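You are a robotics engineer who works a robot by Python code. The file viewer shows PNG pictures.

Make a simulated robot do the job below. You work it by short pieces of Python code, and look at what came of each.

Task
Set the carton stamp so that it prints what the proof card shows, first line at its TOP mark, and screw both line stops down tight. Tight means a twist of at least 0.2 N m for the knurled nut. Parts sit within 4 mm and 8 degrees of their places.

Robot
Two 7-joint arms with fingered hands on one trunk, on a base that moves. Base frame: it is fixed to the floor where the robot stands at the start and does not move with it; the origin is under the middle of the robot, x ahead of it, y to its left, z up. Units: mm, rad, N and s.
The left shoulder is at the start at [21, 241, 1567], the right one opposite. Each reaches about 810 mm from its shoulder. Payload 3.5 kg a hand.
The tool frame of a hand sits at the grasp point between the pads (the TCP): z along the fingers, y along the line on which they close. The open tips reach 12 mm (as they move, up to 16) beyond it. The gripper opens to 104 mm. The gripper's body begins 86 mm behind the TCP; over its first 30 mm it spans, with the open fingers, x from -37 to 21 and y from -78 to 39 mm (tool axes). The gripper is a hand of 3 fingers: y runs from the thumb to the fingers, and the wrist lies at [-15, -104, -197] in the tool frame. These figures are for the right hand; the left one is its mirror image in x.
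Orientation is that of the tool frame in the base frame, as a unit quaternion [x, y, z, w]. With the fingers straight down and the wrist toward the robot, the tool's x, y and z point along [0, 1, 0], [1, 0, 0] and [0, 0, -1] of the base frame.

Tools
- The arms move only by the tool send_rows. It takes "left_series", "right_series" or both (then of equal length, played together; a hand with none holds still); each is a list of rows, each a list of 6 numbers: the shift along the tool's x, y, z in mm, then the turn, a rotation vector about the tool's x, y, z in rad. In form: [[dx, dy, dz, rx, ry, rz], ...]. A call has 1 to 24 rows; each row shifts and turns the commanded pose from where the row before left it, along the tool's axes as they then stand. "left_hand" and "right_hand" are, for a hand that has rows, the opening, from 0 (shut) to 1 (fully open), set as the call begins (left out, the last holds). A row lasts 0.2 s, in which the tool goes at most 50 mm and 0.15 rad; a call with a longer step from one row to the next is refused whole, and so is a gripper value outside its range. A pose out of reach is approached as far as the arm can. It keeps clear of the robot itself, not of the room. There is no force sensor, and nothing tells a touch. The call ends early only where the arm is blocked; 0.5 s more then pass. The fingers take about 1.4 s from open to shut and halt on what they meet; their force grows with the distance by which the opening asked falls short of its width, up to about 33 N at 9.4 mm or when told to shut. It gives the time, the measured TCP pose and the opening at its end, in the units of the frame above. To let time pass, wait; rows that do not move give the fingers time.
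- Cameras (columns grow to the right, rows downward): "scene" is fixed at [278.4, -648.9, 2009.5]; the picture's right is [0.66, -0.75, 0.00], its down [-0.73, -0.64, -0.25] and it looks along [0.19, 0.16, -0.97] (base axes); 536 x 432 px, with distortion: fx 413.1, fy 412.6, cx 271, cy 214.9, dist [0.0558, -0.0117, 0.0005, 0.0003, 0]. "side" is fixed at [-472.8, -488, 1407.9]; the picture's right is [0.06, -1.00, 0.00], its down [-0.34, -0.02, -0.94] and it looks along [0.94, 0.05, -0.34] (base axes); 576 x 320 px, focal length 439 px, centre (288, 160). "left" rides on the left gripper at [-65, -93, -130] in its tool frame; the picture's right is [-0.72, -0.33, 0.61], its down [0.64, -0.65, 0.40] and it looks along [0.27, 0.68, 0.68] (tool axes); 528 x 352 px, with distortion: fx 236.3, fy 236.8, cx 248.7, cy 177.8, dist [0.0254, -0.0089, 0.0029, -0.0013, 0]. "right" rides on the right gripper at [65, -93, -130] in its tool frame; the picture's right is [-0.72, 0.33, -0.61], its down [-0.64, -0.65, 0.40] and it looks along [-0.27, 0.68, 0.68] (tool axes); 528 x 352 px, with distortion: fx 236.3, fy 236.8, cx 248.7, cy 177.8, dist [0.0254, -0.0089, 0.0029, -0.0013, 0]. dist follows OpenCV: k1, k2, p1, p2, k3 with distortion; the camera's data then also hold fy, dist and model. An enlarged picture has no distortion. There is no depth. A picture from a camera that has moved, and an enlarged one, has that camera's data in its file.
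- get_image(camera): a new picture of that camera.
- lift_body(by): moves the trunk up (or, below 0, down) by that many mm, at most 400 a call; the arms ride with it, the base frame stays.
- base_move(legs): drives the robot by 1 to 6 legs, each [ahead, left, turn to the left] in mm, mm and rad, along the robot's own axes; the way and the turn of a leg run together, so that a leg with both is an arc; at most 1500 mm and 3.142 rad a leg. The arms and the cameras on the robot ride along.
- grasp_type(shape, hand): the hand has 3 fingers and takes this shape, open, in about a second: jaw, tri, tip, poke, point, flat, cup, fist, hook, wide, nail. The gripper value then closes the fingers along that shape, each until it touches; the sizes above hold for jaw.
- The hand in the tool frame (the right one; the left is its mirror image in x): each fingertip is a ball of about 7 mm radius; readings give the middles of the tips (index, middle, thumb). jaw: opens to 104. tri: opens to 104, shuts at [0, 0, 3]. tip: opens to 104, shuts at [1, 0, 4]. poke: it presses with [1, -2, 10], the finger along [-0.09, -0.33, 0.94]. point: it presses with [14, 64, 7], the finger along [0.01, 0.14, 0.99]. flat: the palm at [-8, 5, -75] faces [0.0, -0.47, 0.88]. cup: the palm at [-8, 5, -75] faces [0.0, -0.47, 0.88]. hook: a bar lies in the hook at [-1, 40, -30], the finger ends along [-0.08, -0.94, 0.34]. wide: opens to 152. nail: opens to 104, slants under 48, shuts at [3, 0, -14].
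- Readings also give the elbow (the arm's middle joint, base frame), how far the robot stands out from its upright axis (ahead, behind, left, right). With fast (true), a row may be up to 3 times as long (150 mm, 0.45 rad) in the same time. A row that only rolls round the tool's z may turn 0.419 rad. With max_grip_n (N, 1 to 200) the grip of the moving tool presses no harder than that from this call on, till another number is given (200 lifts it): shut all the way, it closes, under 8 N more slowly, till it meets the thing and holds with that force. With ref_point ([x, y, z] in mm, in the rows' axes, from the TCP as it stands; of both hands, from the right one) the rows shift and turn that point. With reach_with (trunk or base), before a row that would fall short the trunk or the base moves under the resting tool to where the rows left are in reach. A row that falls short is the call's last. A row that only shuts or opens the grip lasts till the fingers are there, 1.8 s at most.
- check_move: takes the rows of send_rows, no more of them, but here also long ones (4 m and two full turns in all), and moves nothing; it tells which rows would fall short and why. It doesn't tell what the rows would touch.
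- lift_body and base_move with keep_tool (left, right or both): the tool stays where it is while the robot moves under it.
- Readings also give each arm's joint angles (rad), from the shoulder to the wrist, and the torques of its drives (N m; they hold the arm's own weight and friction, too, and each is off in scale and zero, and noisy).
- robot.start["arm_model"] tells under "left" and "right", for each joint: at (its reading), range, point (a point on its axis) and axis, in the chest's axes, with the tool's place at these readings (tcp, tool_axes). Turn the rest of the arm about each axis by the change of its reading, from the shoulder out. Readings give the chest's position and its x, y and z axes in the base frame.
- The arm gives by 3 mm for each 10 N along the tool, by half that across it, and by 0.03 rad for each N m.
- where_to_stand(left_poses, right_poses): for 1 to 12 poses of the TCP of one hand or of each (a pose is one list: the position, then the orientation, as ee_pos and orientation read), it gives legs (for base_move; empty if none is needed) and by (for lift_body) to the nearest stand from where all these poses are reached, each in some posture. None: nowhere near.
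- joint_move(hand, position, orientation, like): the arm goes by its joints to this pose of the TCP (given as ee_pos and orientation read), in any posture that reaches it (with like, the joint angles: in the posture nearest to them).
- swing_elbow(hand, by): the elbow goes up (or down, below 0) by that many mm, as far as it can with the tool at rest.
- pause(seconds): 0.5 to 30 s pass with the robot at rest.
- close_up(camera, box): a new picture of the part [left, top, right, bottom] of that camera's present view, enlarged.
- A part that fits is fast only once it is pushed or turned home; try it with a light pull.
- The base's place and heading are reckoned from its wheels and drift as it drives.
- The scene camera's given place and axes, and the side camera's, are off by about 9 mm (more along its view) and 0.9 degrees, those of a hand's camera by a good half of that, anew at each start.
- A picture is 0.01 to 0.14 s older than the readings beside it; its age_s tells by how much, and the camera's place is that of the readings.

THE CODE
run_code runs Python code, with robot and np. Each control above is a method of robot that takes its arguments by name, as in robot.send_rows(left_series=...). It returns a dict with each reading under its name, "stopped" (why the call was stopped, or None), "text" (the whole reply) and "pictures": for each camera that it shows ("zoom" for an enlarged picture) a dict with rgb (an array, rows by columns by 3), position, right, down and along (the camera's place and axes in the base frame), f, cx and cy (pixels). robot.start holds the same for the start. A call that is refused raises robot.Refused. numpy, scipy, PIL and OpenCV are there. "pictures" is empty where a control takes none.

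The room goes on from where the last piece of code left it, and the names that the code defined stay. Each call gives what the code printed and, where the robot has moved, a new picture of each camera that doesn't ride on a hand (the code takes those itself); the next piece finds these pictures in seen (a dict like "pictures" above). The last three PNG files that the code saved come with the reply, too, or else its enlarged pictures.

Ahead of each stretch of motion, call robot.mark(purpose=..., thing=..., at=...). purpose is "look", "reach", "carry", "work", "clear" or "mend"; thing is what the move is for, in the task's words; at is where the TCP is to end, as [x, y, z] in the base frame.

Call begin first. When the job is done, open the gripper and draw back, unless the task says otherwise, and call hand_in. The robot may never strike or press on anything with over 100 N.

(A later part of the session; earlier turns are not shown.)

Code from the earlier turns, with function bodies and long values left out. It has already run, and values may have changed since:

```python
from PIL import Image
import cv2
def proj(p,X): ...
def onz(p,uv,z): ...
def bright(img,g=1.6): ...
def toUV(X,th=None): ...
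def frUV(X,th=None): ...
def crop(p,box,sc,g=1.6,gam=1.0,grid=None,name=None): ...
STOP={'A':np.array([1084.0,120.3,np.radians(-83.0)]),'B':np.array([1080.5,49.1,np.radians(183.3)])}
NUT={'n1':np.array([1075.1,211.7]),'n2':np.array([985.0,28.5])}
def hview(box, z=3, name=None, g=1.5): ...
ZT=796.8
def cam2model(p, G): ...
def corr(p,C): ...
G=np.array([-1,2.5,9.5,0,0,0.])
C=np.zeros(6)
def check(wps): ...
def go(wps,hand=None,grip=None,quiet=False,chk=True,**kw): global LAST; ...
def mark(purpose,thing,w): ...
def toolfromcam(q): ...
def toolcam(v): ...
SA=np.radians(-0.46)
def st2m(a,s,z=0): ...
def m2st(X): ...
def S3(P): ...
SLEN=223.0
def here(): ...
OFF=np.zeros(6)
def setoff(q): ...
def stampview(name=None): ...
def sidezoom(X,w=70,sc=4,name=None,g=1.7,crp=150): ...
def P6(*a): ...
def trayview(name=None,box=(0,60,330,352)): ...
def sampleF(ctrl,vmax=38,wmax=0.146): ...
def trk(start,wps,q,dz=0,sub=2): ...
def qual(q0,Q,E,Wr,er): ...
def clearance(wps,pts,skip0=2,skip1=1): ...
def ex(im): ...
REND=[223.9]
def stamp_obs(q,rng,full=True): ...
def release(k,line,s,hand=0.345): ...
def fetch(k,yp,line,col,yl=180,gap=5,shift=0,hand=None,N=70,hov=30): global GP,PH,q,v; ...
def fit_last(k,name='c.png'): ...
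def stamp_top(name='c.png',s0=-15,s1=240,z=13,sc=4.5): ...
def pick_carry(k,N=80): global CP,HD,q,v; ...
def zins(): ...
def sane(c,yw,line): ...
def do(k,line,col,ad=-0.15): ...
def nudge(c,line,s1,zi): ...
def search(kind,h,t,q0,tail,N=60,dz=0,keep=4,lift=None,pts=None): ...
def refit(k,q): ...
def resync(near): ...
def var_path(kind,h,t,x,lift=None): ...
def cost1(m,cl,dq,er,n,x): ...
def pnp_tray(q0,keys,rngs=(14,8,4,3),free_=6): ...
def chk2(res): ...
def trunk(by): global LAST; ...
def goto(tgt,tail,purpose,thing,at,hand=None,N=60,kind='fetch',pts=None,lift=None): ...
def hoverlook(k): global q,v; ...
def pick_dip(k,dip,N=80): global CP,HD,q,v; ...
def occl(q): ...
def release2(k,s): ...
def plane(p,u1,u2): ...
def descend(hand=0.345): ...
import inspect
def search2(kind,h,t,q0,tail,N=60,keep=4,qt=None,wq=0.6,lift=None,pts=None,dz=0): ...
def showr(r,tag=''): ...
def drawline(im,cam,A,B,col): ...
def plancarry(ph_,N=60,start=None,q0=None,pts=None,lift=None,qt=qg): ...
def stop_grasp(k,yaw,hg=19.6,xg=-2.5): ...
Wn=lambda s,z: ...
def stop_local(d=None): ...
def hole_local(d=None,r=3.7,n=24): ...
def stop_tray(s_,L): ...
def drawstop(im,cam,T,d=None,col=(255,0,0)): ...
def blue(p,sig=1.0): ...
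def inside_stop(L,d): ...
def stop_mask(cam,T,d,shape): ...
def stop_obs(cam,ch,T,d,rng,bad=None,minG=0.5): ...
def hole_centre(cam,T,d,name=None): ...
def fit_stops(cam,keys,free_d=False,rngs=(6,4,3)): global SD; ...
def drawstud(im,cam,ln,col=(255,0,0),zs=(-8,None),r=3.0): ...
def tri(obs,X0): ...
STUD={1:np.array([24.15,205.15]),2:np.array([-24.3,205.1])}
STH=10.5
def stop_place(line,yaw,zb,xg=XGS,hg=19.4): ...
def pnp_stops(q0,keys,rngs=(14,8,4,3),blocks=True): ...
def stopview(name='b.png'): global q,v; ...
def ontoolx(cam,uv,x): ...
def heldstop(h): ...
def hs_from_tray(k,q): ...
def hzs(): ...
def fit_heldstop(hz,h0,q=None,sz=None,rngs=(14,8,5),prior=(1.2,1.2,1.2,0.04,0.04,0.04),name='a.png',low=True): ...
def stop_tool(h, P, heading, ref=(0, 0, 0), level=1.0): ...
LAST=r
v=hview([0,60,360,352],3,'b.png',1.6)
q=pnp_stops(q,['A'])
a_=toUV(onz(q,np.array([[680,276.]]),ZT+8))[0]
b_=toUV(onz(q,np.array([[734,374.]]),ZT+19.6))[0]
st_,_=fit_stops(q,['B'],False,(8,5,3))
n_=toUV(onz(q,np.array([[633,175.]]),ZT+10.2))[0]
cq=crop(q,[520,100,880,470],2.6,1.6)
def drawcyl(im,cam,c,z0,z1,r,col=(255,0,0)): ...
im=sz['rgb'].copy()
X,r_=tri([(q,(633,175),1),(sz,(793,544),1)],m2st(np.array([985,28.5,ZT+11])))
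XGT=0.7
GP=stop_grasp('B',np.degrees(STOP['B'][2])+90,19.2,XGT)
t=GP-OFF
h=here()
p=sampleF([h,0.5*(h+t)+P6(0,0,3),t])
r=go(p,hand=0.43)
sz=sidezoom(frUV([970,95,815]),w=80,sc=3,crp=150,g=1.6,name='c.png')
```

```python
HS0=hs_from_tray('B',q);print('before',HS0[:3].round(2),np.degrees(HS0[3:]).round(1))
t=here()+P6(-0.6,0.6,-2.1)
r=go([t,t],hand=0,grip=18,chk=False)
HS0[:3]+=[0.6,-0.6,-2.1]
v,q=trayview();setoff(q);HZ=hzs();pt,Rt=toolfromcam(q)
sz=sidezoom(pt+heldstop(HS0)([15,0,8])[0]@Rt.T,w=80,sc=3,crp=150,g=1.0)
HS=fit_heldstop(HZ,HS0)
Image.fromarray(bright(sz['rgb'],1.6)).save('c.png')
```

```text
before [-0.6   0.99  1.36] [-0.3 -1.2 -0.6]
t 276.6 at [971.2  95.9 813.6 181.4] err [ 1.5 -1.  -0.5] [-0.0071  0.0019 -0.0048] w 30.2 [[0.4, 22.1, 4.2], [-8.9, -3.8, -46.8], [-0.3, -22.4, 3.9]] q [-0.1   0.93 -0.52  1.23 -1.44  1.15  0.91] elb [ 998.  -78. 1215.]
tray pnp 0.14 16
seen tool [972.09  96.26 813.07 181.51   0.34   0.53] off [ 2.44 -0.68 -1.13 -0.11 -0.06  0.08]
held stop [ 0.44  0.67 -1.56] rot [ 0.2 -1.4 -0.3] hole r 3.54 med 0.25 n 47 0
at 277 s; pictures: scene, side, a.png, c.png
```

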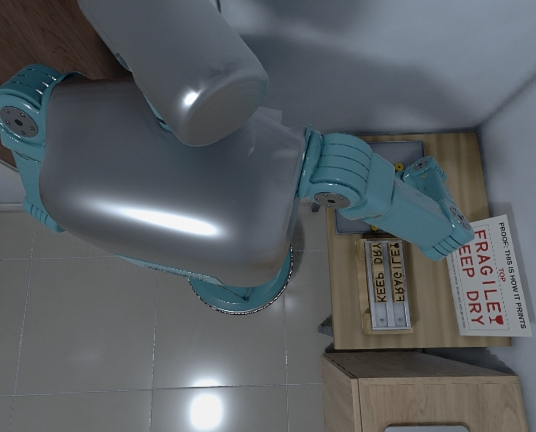

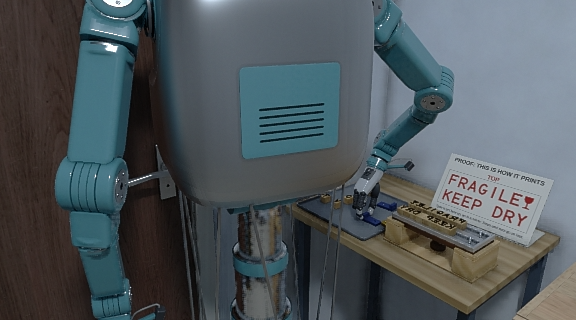

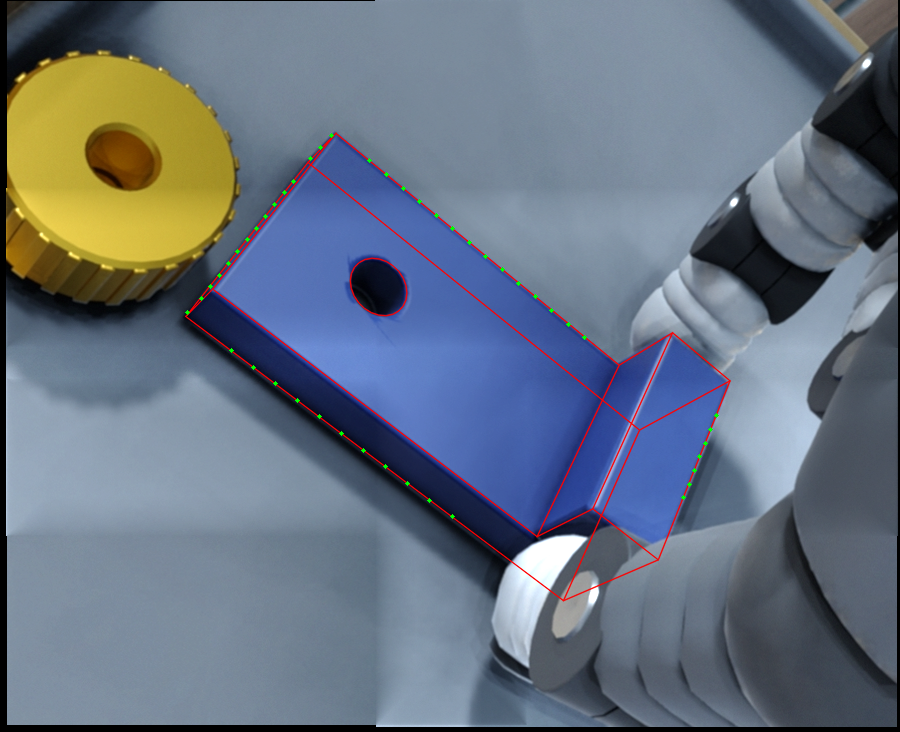

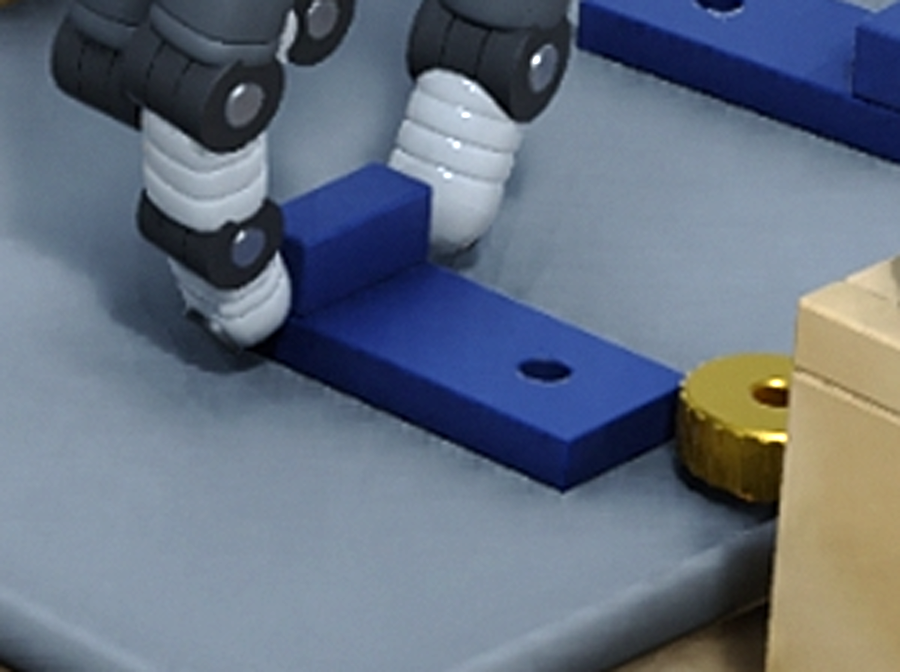

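```python
sB=STOP.pop('B')
mark('carry','line stop',stop_place(1,180,-6,0.5,18))
h=here();r=go([h,h+P6(0,0.5,6),h+P6(0,1,18),h+P6(0,2,40)],chk=False)
HZ=hzs();v,q=trayview();pt,Rt=toolfromcam(cam2model(corr(v,C),G))
HS=fit_heldstop(HZ,HS)
sz=sidezoom(pt+heldstop(HS)([15,0,8])[0]@Rt.T,w=80,sc=3,crp=150,g=1.6,name='c.png')
```

```text
t 278.0 at [971.5  99.2 856.4 181.5] err [1.9 0.3 2.2] [-0.0038  0.005  -0.0029] w 22.3 [[0.9, 18.5, 4.5], [-8.4, -4.1, -56.2], [-0.3, -19.1, 2.8]] q [-0.18  1.06 -0.48  1.43 -1.39  1.13  1.02] elb [1019.  -89. 1248.]
tray pnp 0.2 68
held stop [ 0.69  1.04 -1.91] rot [ 1.7 -3.  -1.5] hole r 3.53 med 0.3 n 47 0
at 278 s; pictures: scene, side, a.png, c.png
```

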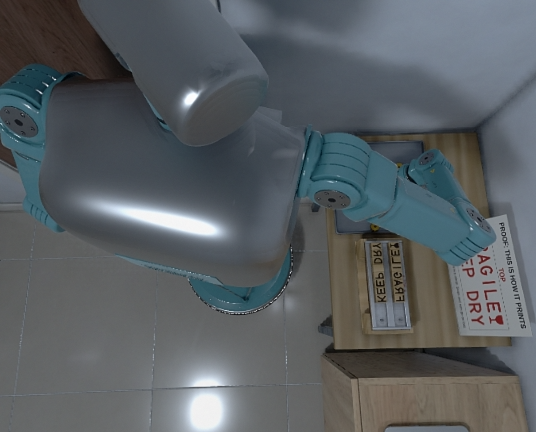

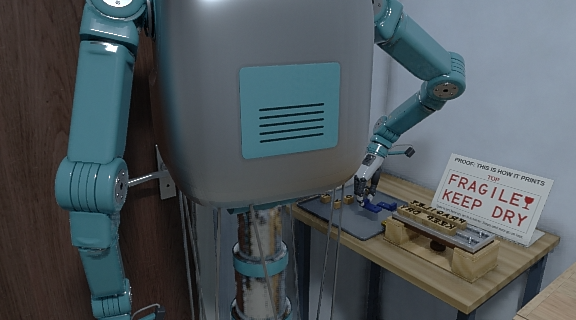

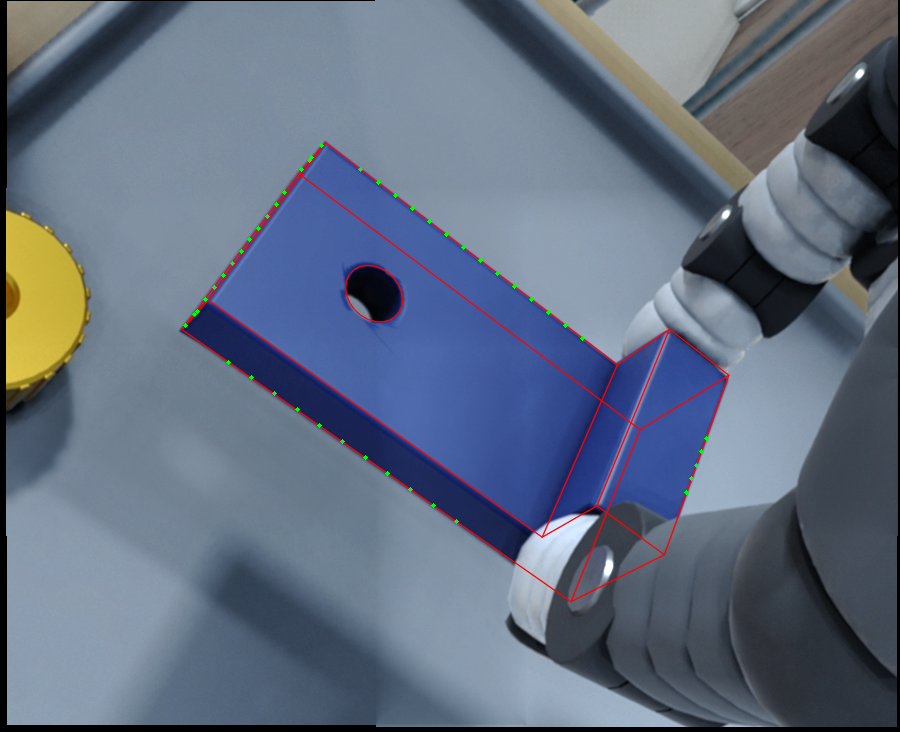

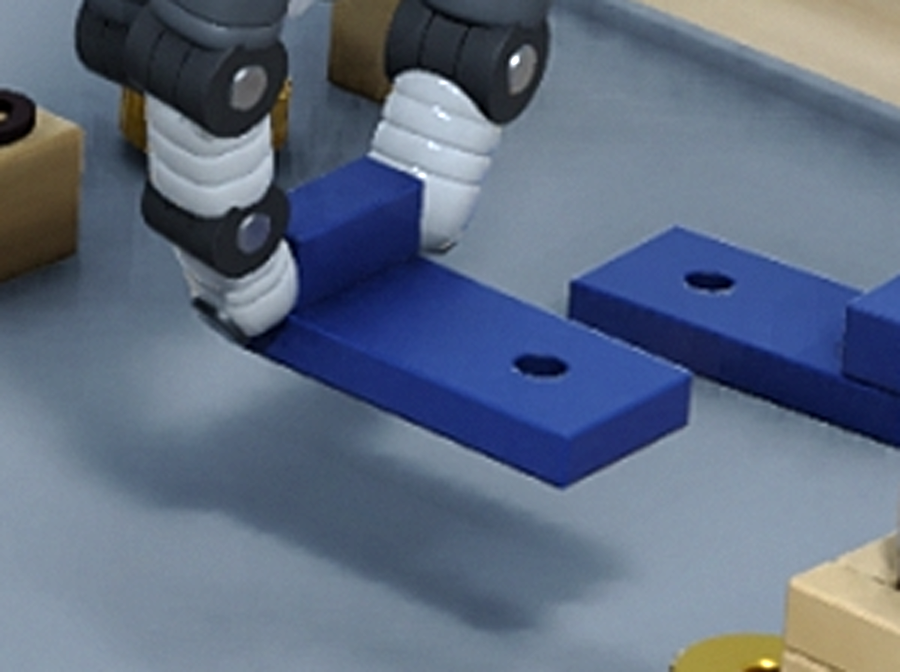

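```python
def stop_want(hs,line,zb,da=0,ds=0,level=1.0):
    return stop_tool(hs,st2m(STUD[line][0]+da,STUD[line][1]+ds,zb),90+np.degrees(SA),(0,0,0),level)
def pts_stop(hs): return np.r_[heldstop(hs)(np.array([[e,w,0] for e in (-15,5,25,42) for w in (-14,14)])),[[0,19,12],[0,-19,12],[0,36,0]]]
PH=stop_want(HS,1,17,level=0.8)-P6(2,-1.5,0.3,-0.3);h=here()
p=sampleF([h,P6(h[0]+4,h[1]-5,945,h[3:]),P6(h[0]+15,h[1]-90,950,h[3]),P6(PH[0]-4,PH[1]+40,950,PH[3:]),P6(PH[0],PH[1],945,PH[3:]),PH],vmax=32)
print(np.array(p).round(0));print(clearance(p,pts_stop(HS),0,1),check(p))
q0=np.array(LAST['right_joint angles']);Q,E,Wr,er=trk(h,p,q0);print(qual(q0,Q,E,Wr,er),Q[-1].round(2))
def stoplook(line):
    global v,q,HZ,HS,sz
    v,q=stampview();setoff(q);HZ=hzs();pt,Rt=toolfromcam(q)
    sz=sidezoom(pt+heldstop(HS)([10,0,2])[0]@Rt.T,w=96,sc=4,crp=125,g=1.0)
    HS=fit_heldstop(HZ,HS,q,sz,prior=(0.8,0.8,0.8,0.03,0.05,0.03))
    P=m2st(toUV(pt+heldstop(HS)(np.array([[0,0,0],[42,0,0],[0,14,0],[0,-14,0]]))@Rt.T))
    print('hole bottom - stud (a,s), z',(P[0,:2]-STUD[line]).round(2),P[0,2].round(2),'nose (a,s,z)',P[1].round(2),'roll dz',(P[2,2]-P[3,2]).round(2))
    print('tips',m2st(toUV(pt+np.array(LAST['right_fingertips'])@Rt.T)).round(1).tolist())
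    im=bright(q['rgb'],1.3).copy()
    for ln in (1,2): drawstud(im,q,ln,(255,0,0),(None,),2.1)
    Image.fromarray(im[150:800,100:850]).save('b.png');return P
assert clearance(p,pts_stop(HS),0,1)[0]>10
r=go(p)
P=stoplook(1)
```

```text
[[ 972.   93.  883.  182.    0.    0.]
 [ 975.   75.  907.  182.    0.    0.]
 [ 978.   50.  923.  181.    0.    1.]
 [ 982.   22.  933.  181.   -0.    1.]
 [ 986.   -7.  939.  181.   -0.    1.]
 [ 989.  -37.  942.  180.   -0.    1.]
 [ 993.  -67.  944.  180.   -1.    1.]
 [ 996.  -96.  945.  180.   -1.    2.]
 [1000. -126.  944.  179.   -1.    2.]
 [1003. -156.  940.  179.   -1.    2.]
 [1006. -185.  933.  178.   -1.    2.]
 [1008. -201.  910.  178.   -1.    2.]]
(np.float64(23.099492328918153), np.float64(179.8733817538511)) every row is in reach
(np.float64(0.506410255289879), np.float64(197.82327097696492), np.float64(0.4033420607851864), np.float64(0.01779377701795287)) [-0.64  1.54 -1.15  1.38  0.01  0.8  -0.32]
t 281.0 at [1008.8 -203.6  911.4  178.3] err [ 0.8 -2.5  1.4] [-0.0055  0.0039 -0.0004] w 21.4 [[0.9, 18.5, 4.5], [-8.6, -3.1, -59.2], [0.4, -18.0, 3.3]] q [-0.65  1.53 -1.13  1.36 -0.02  0.81 -0.3 ] elb [1060. -105. 1372.]
stamp pnp: n 24 pts 1 med 0.31 pt res [-0.6  0. ] vs reading [ 1.4 -0.5 -0.5]
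seen tool [1009.76 -203.9   910.61  178.41   -1.7     2.77] off [ 1.77 -2.83  0.59  0.08 -0.4   0.36]
held stop [ 0.75  0.46 -1.83] rot [-0.4 -2.8 -1.4] hole r 3.43 med 1.3 n 47 32
hole bottom - stud (a,s), z [-0.31  1.59] 17.56 nose (a,s,z) [ 23.65 164.74  17.61] roll dz 1.05
tips [[6.2, 169.8, 31.4], [29.9, 157.7, 93.9], [42.7, 170.0, 31.5]]
at 281 s; pictures: scene, side, c.png, a.png, b.png
```

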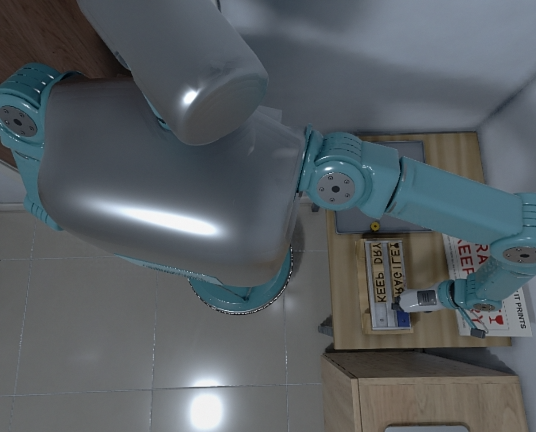

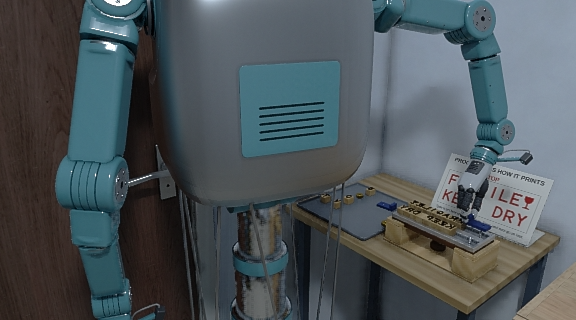

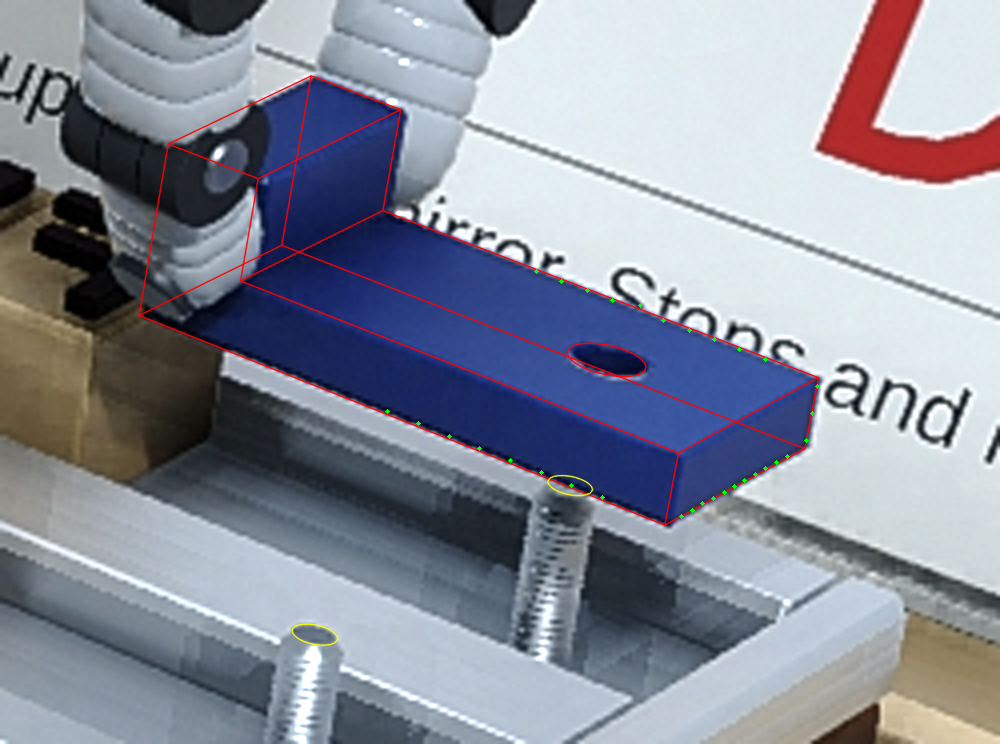

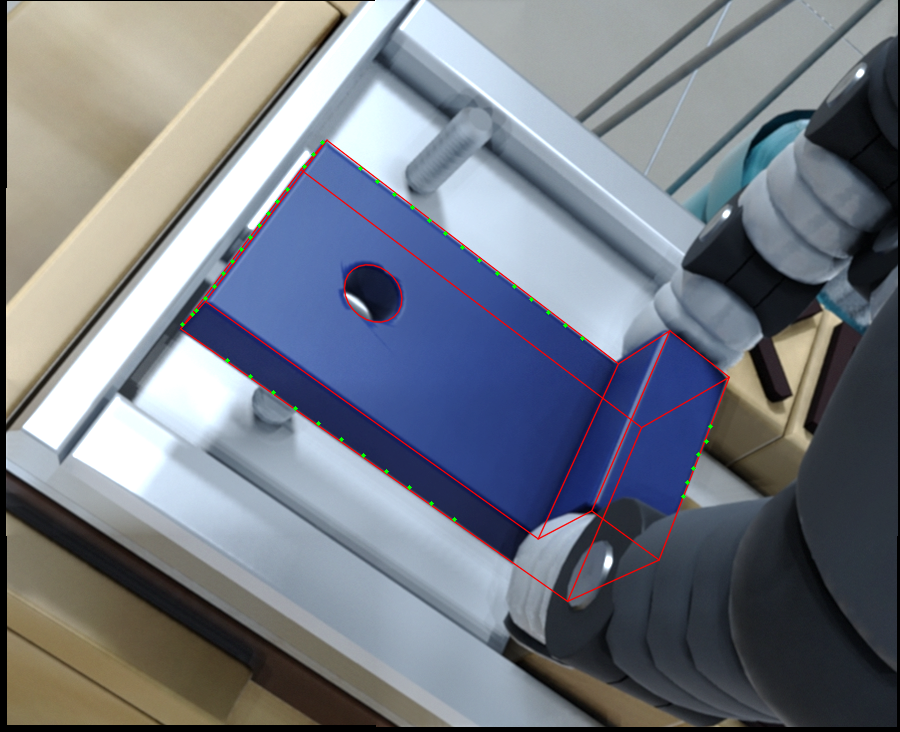

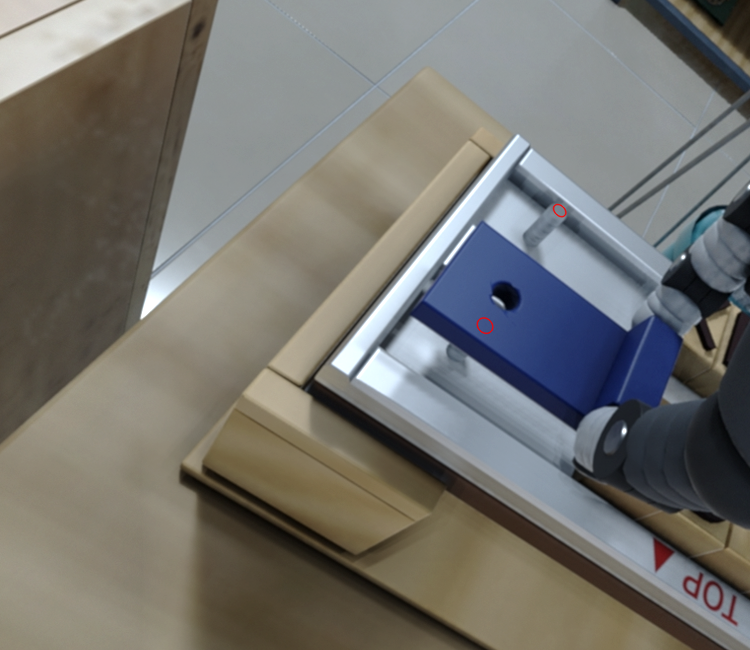

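```python
hs=HS.copy();hs[3]=np.radians(0.3)
W1=lambda z,**k: stop_want(hs,1,z,**k)-OFF
r=go([W1(15),W1(12),W1(10.0)],chk=False)
P=stoplook(1)
```

```text
t 282.1 at [1008.5 -200.7  902.3  177.8] err [ 0.7 -1.2 -0.2] [-0.0067  0.0015 -0.0038] w 22.0 [[0.9, 18.5, 4.5], [-8.6, -3.1, -59.2], [1.5, -17.8, 3.0]] q [-0.65  1.52 -1.12  1.37 -0.02  0.77 -0.29] elb [1058. -109. 1370.]
stamp pnp: n 32 pts 1 med 0.3 pt res [-0.2  0.1] vs reading [-0.3 -1.8  0.3]
seen tool [1009.4  -201.83  901.63  177.83   -0.29    2.84] off [ 1.6  -2.37 -0.81 -0.19 -0.42  0.4 ]
held stop [ 0.99  0.44 -1.78] rot [-0.  -1.9 -0.1] hole r 3.42 med 1.1 n 48 32
hole bottom - stud (a,s), z [-1.29  0.08] 9.18 nose (a,s,z) [ 24.01 163.25   8.48] roll dz 0.15
tips [[5.9, 167.6, 22.0], [28.2, 155.6, 85.0], [42.2, 169.2, 23.3]]
at 282 s; pictures: scene, side, c.png, a.png, b.png
```

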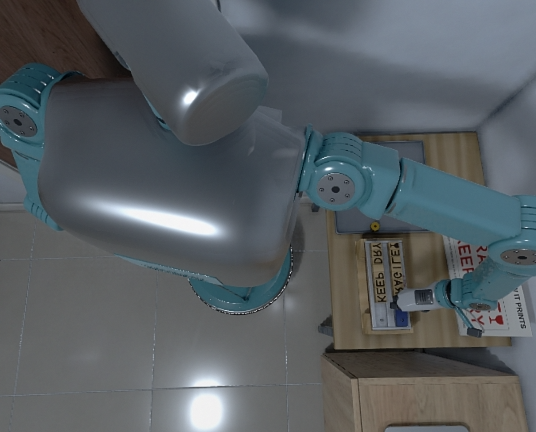

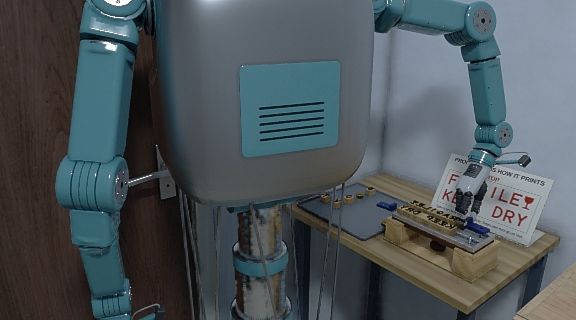

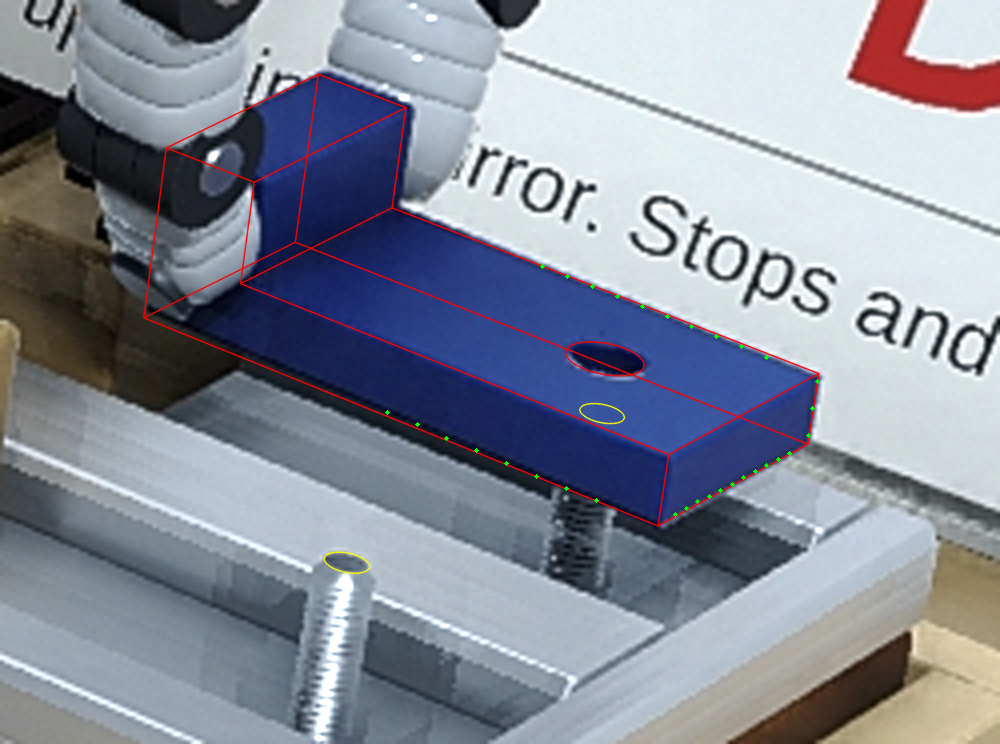

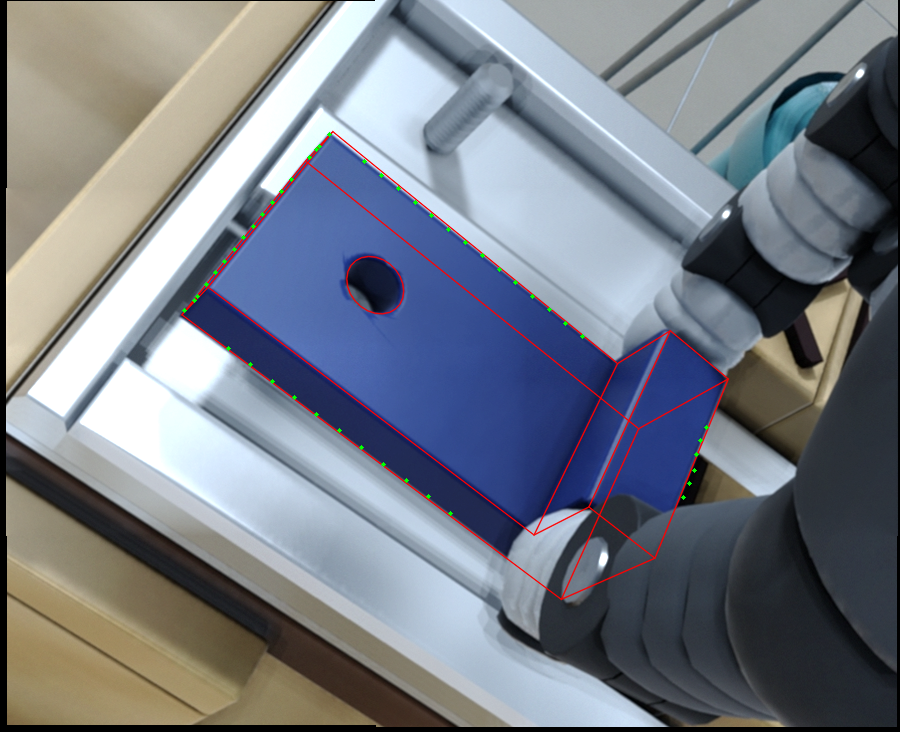

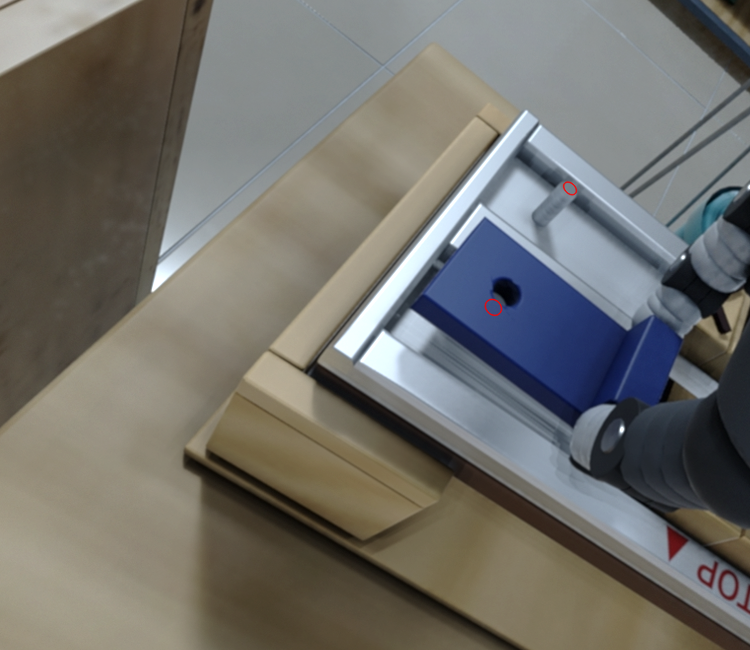

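```python
def holezoom(line,name='a.png'):
    tq=toolcam(HZ);pt,Rt=toolfromcam(q);T=heldstop(HS);c=proj(tq,T([0,0,8]))[0].astype(int)
    cq=crop(tq,[c[0]-60,c[1]-60,c[0]+60,c[1]+60],6,2.6,0.7);im=cq['rgb'].copy();im0=im.copy();a=np.linspace(0,2*np.pi,48,endpoint=False)
    def circ(P,col): cv2.polylines(im,[(proj(cq,P)*16).round().astype(np.int32)],True,col,1,cv2.LINE_AA,4)
    circ(T(np.c_[3.5*np.cos(a),3.5*np.sin(a),8+0*a]),(255,0,0));circ(T(np.c_[3.5*np.cos(a),3.5*np.sin(a),0*a]),(255,128,0))
    for r_,z,col in ((2.1,STH,(255,255,0)),(3,STH-1,(0,255,0))): circ((S3(np.c_[STUD[line][0]+r_*np.cos(a),STUD[line][1]+r_*np.sin(a),z+0*a])-pt)@Rt,col)
    Image.fromarray(np.hstack([im0,im])).save(name)
holezoom(1)
```

```text
at 282 s; pictures: a.png
```

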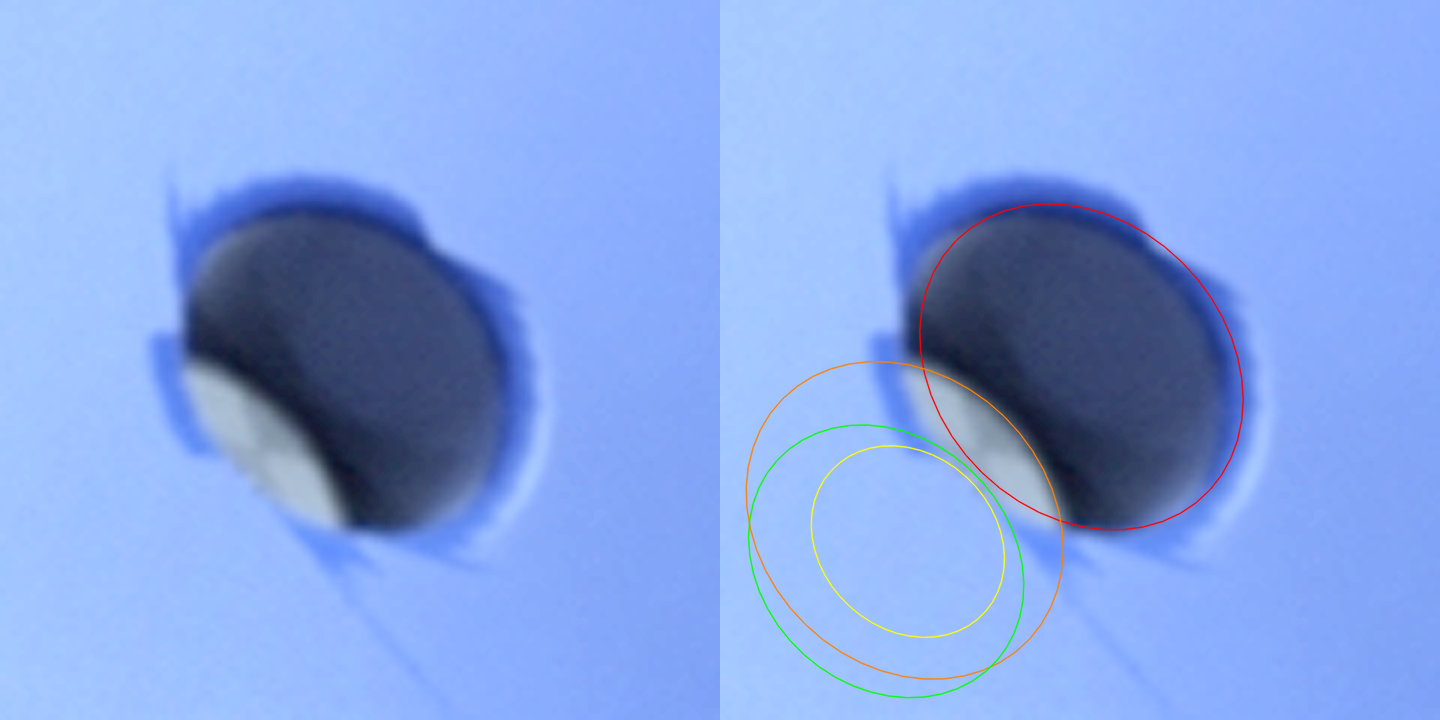

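```python
h=here();d=P6(0.9,0,0,0.6)
r=go([h+d+P6(0,0,0.5),h+d+P6(0,0,-2.0)],chk=False)
P=stoplook(1);holezoom(1,'b.png')
```

```text
t 282.8 at [1010.3 -200.6  901.6  178.2] err [ 1.6 -1.1  1.1] [-0.006   0.0035 -0.008 ] w 22.0 [[0.9, 18.5, 4.5], [-8.6, -3.1, -59.2], [2.0, -18.4, 2.9]] q [-0.64  1.52 -1.12  1.36 -0.03  0.77 -0.29] elb [1062. -109. 1370.]
stamp pnp: n 31 pts 1 med 0.39 pt res [-0.   0.2] vs reading [ 1.  -1.5  0.3]
seen tool [1011.88 -202.72  902.75  178.3     0.11    2.6 ] off [ 3.18 -3.26  2.31 -0.32 -0.03  0.16]
held stop [ 0.99  1.34 -0.42] rot [-0.3 -1.1  0.7] hole r 3.47 med 1.46 n 47 32
hole bottom - stud (a,s), z [0.09 1.19] 9.3 nose (a,s,z) [ 25.64 164.38   8.19] roll dz 0.1
tips [[8.4, 168.6, 23.0], [30.2, 156.7, 86.2], [45.3, 170.4, 24.7]]
at 283 s; pictures: scene, side, c.png, a.png, b.png
```

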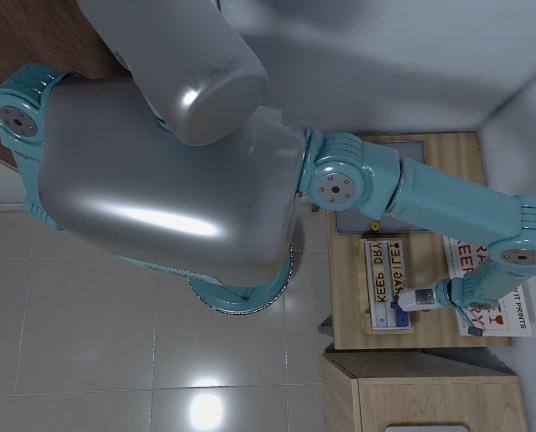

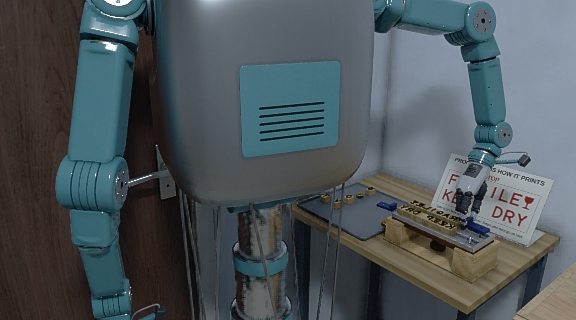

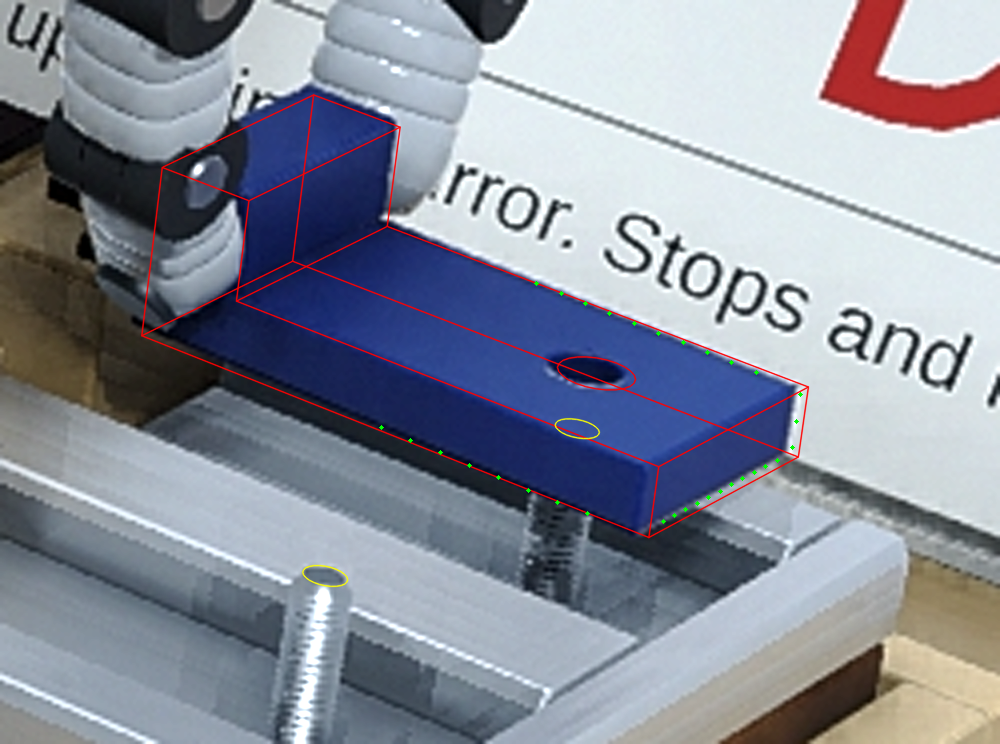

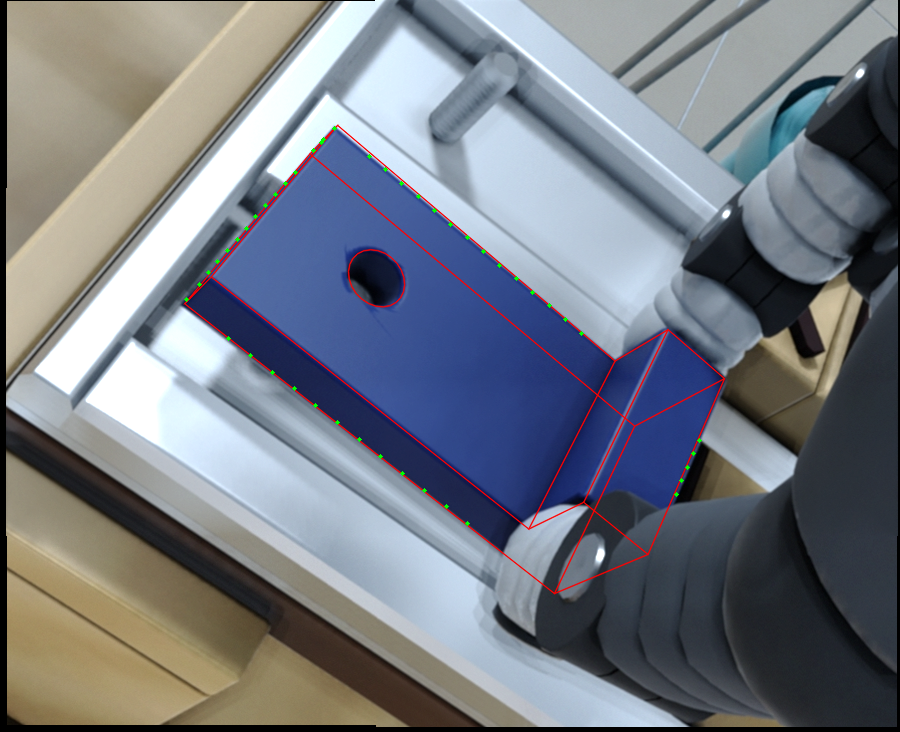

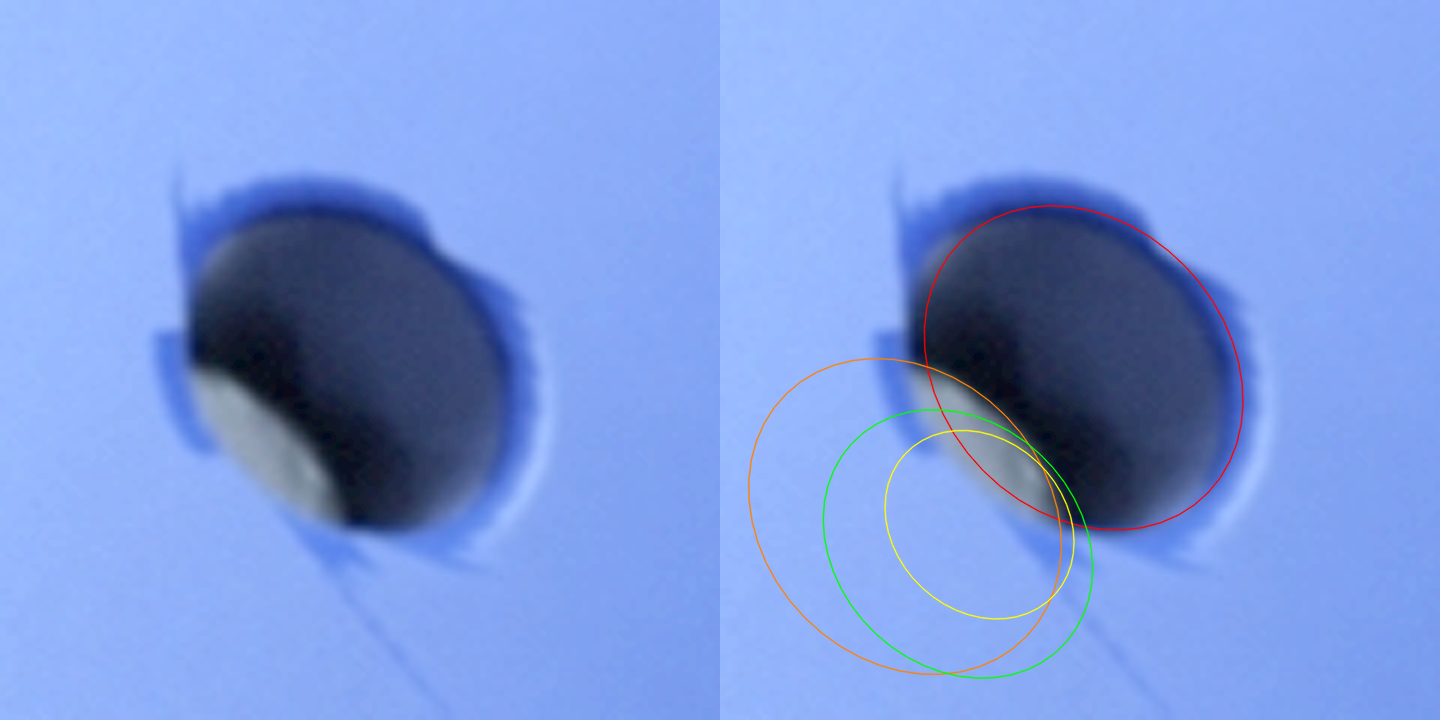

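```python
_occl0=occl
def occl(q):
    m=_occl0(q);im=np.asarray(q['rgb']).astype(float)
    b=cv2.GaussianBlur((im[...,2]-im[...,1])/(im[...,2]+im[...,1]+10),(0,0),1.2)>0.125
    b=cv2.morphologyEx(b.astype(np.uint8),cv2.MORPH_OPEN,np.ones((5,5),np.uint8))
    y=cv2.GaussianBlur((im[...,1]-im[...,2])/(im[...,2]+im[...,1]+10),(0,0),1.2)>0.3
    y=cv2.morphologyEx(y.astype(np.uint8),cv2.MORPH_OPEN,np.ones((5,5),np.uint8))
    return np.maximum(m,cv2.dilate(np.maximum(b,y),np.ones((9,9),np.uint8)))
def occl_blocks(q): return _occl0(q)
import re
exec(inspect.getsource(pnp_stops).replace('om=occl(q0)','om=occl_blocks(q0)'))
v,q=stampview();setoff(q);HZ=hzs()
ob,pts=stamp_obs(q,1.0,True)
im=bright(q['rgb'],1.2).copy();om=occl(q);im[om>0]=im[om>0]//2
for o in ob:
    cv2.circle(im,tuple(o[1].round().astype(int)),2,(0,255,0),-1);a_=proj(q,S3([o[0],o[2]]));cv2.line(im,tuple(a_[0].round().astype(int)),tuple(a_[1].round().astype(int)),(255,0,0),1)
for ln in (1,2): drawstud(im,q,ln,(255,0,0),(None,),2.1);drawstud(im,q,ln,(255,0,0),(-8,),3)
Image.fromarray(im[220:850,250:900]).resize((1300,1260),Image.LANCZOS).save('a.png')
pt,Rt=toolfromcam(q);sz=sidezoom(pt+heldstop(HS)([10,0,2])[0]@Rt.T,w=96,sc=4,crp=125,g=1.6,name='c.png');print(REND,SLEN)
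```

```text
stamp pnp: n 28 pts 1 med 0.21 pt res [-0.6  0. ] vs reading [ 0.4 -0.  -0.6]
seen tool [1011.34 -201.19  901.8   178.42   -0.12    2.72] off [ 2.64 -1.72  1.36 -0.2  -0.25  0.28]
[223.9] 223.0
at 283 s; pictures: a.png, c.png
```

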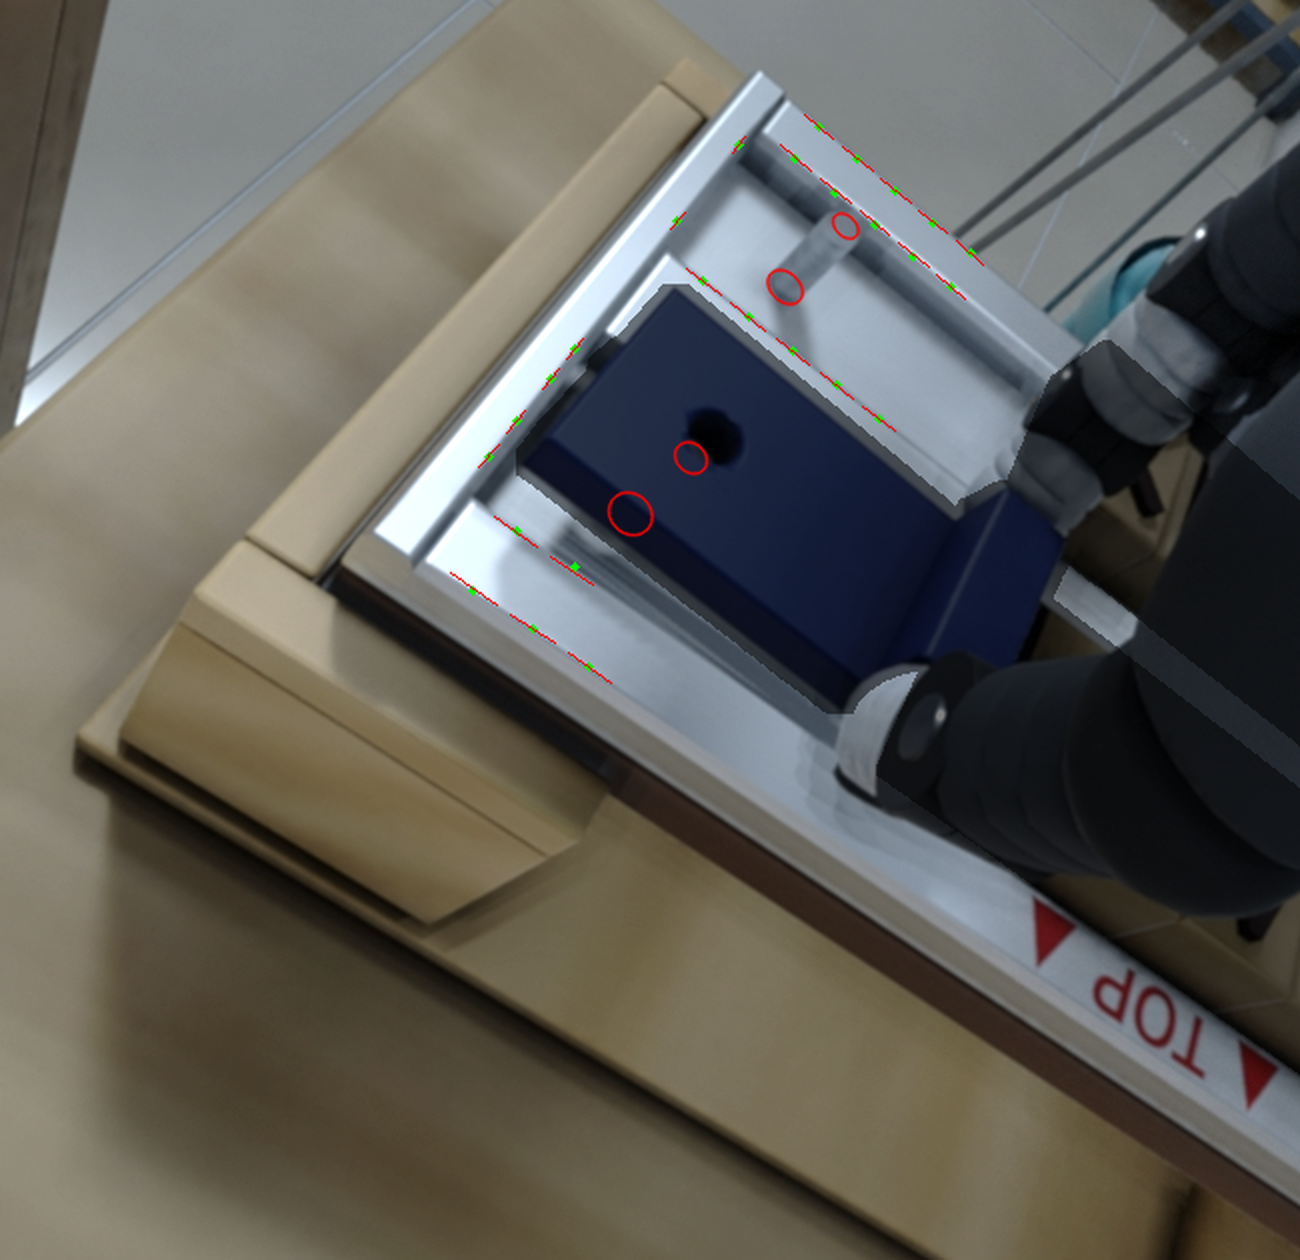

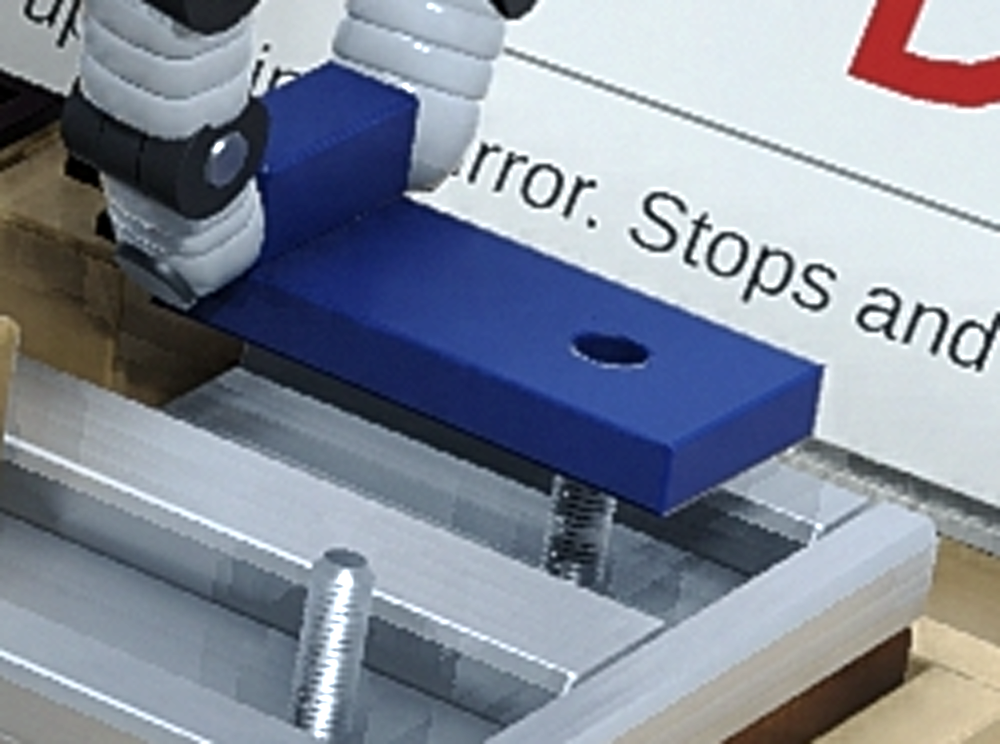

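```python
def stopfit(line,prior=(2,2,2,0.05,0.08,0.05)):
    global HS,sz
    pt,Rt=toolfromcam(q)
    sz=sidezoom(pt+heldstop(HS)([10,0,2])[0]@Rt.T,w=96,sc=4,crp=125,g=1.0)
    HS=fit_heldstop(HZ,HS,q,sz,prior=prior,rngs=(12,7,5,4))
    P=m2st(toUV(pt+heldstop(HS)(np.array([[0,0,0],[42,0,0],[0,14,0],[0,-14,0]]))@Rt.T))
    print('hole bottom - stud (a,s), z',(P[0,:2]-STUD[line]).round(2),P[0,2].round(2),'nose (a,s,z)',P[1].round(2),'roll dz',(P[2,2]-P[3,2]).round(2))
    print('tips',m2st(toUV(pt+np.array(LAST['right_fingertips'])@Rt.T)).round(1)[[0,2]].tolist());holezoom(line,'b.png');return P
def stoplook(line):
    global v,q,HZ
    v,q=stampview();setoff(q);HZ=hzs();return stopfit(line)
P=stopfit(1)
```

```text
held stop [ 1.29  0.7  -1.47] rot [-0.1 -1.5  0.9] hole r 3.44 med 1.22 n 51 33
hole bottom - stud (a,s), z [ 0.1  -0.19] 9.21 nose (a,s,z) [ 25.76 163.     8.33] roll dz 0.08
tips [[7.8, 167.1, 22.1], [44.7, 168.9, 23.7]]
at 283 s; pictures: c.png, a.png, b.png
```

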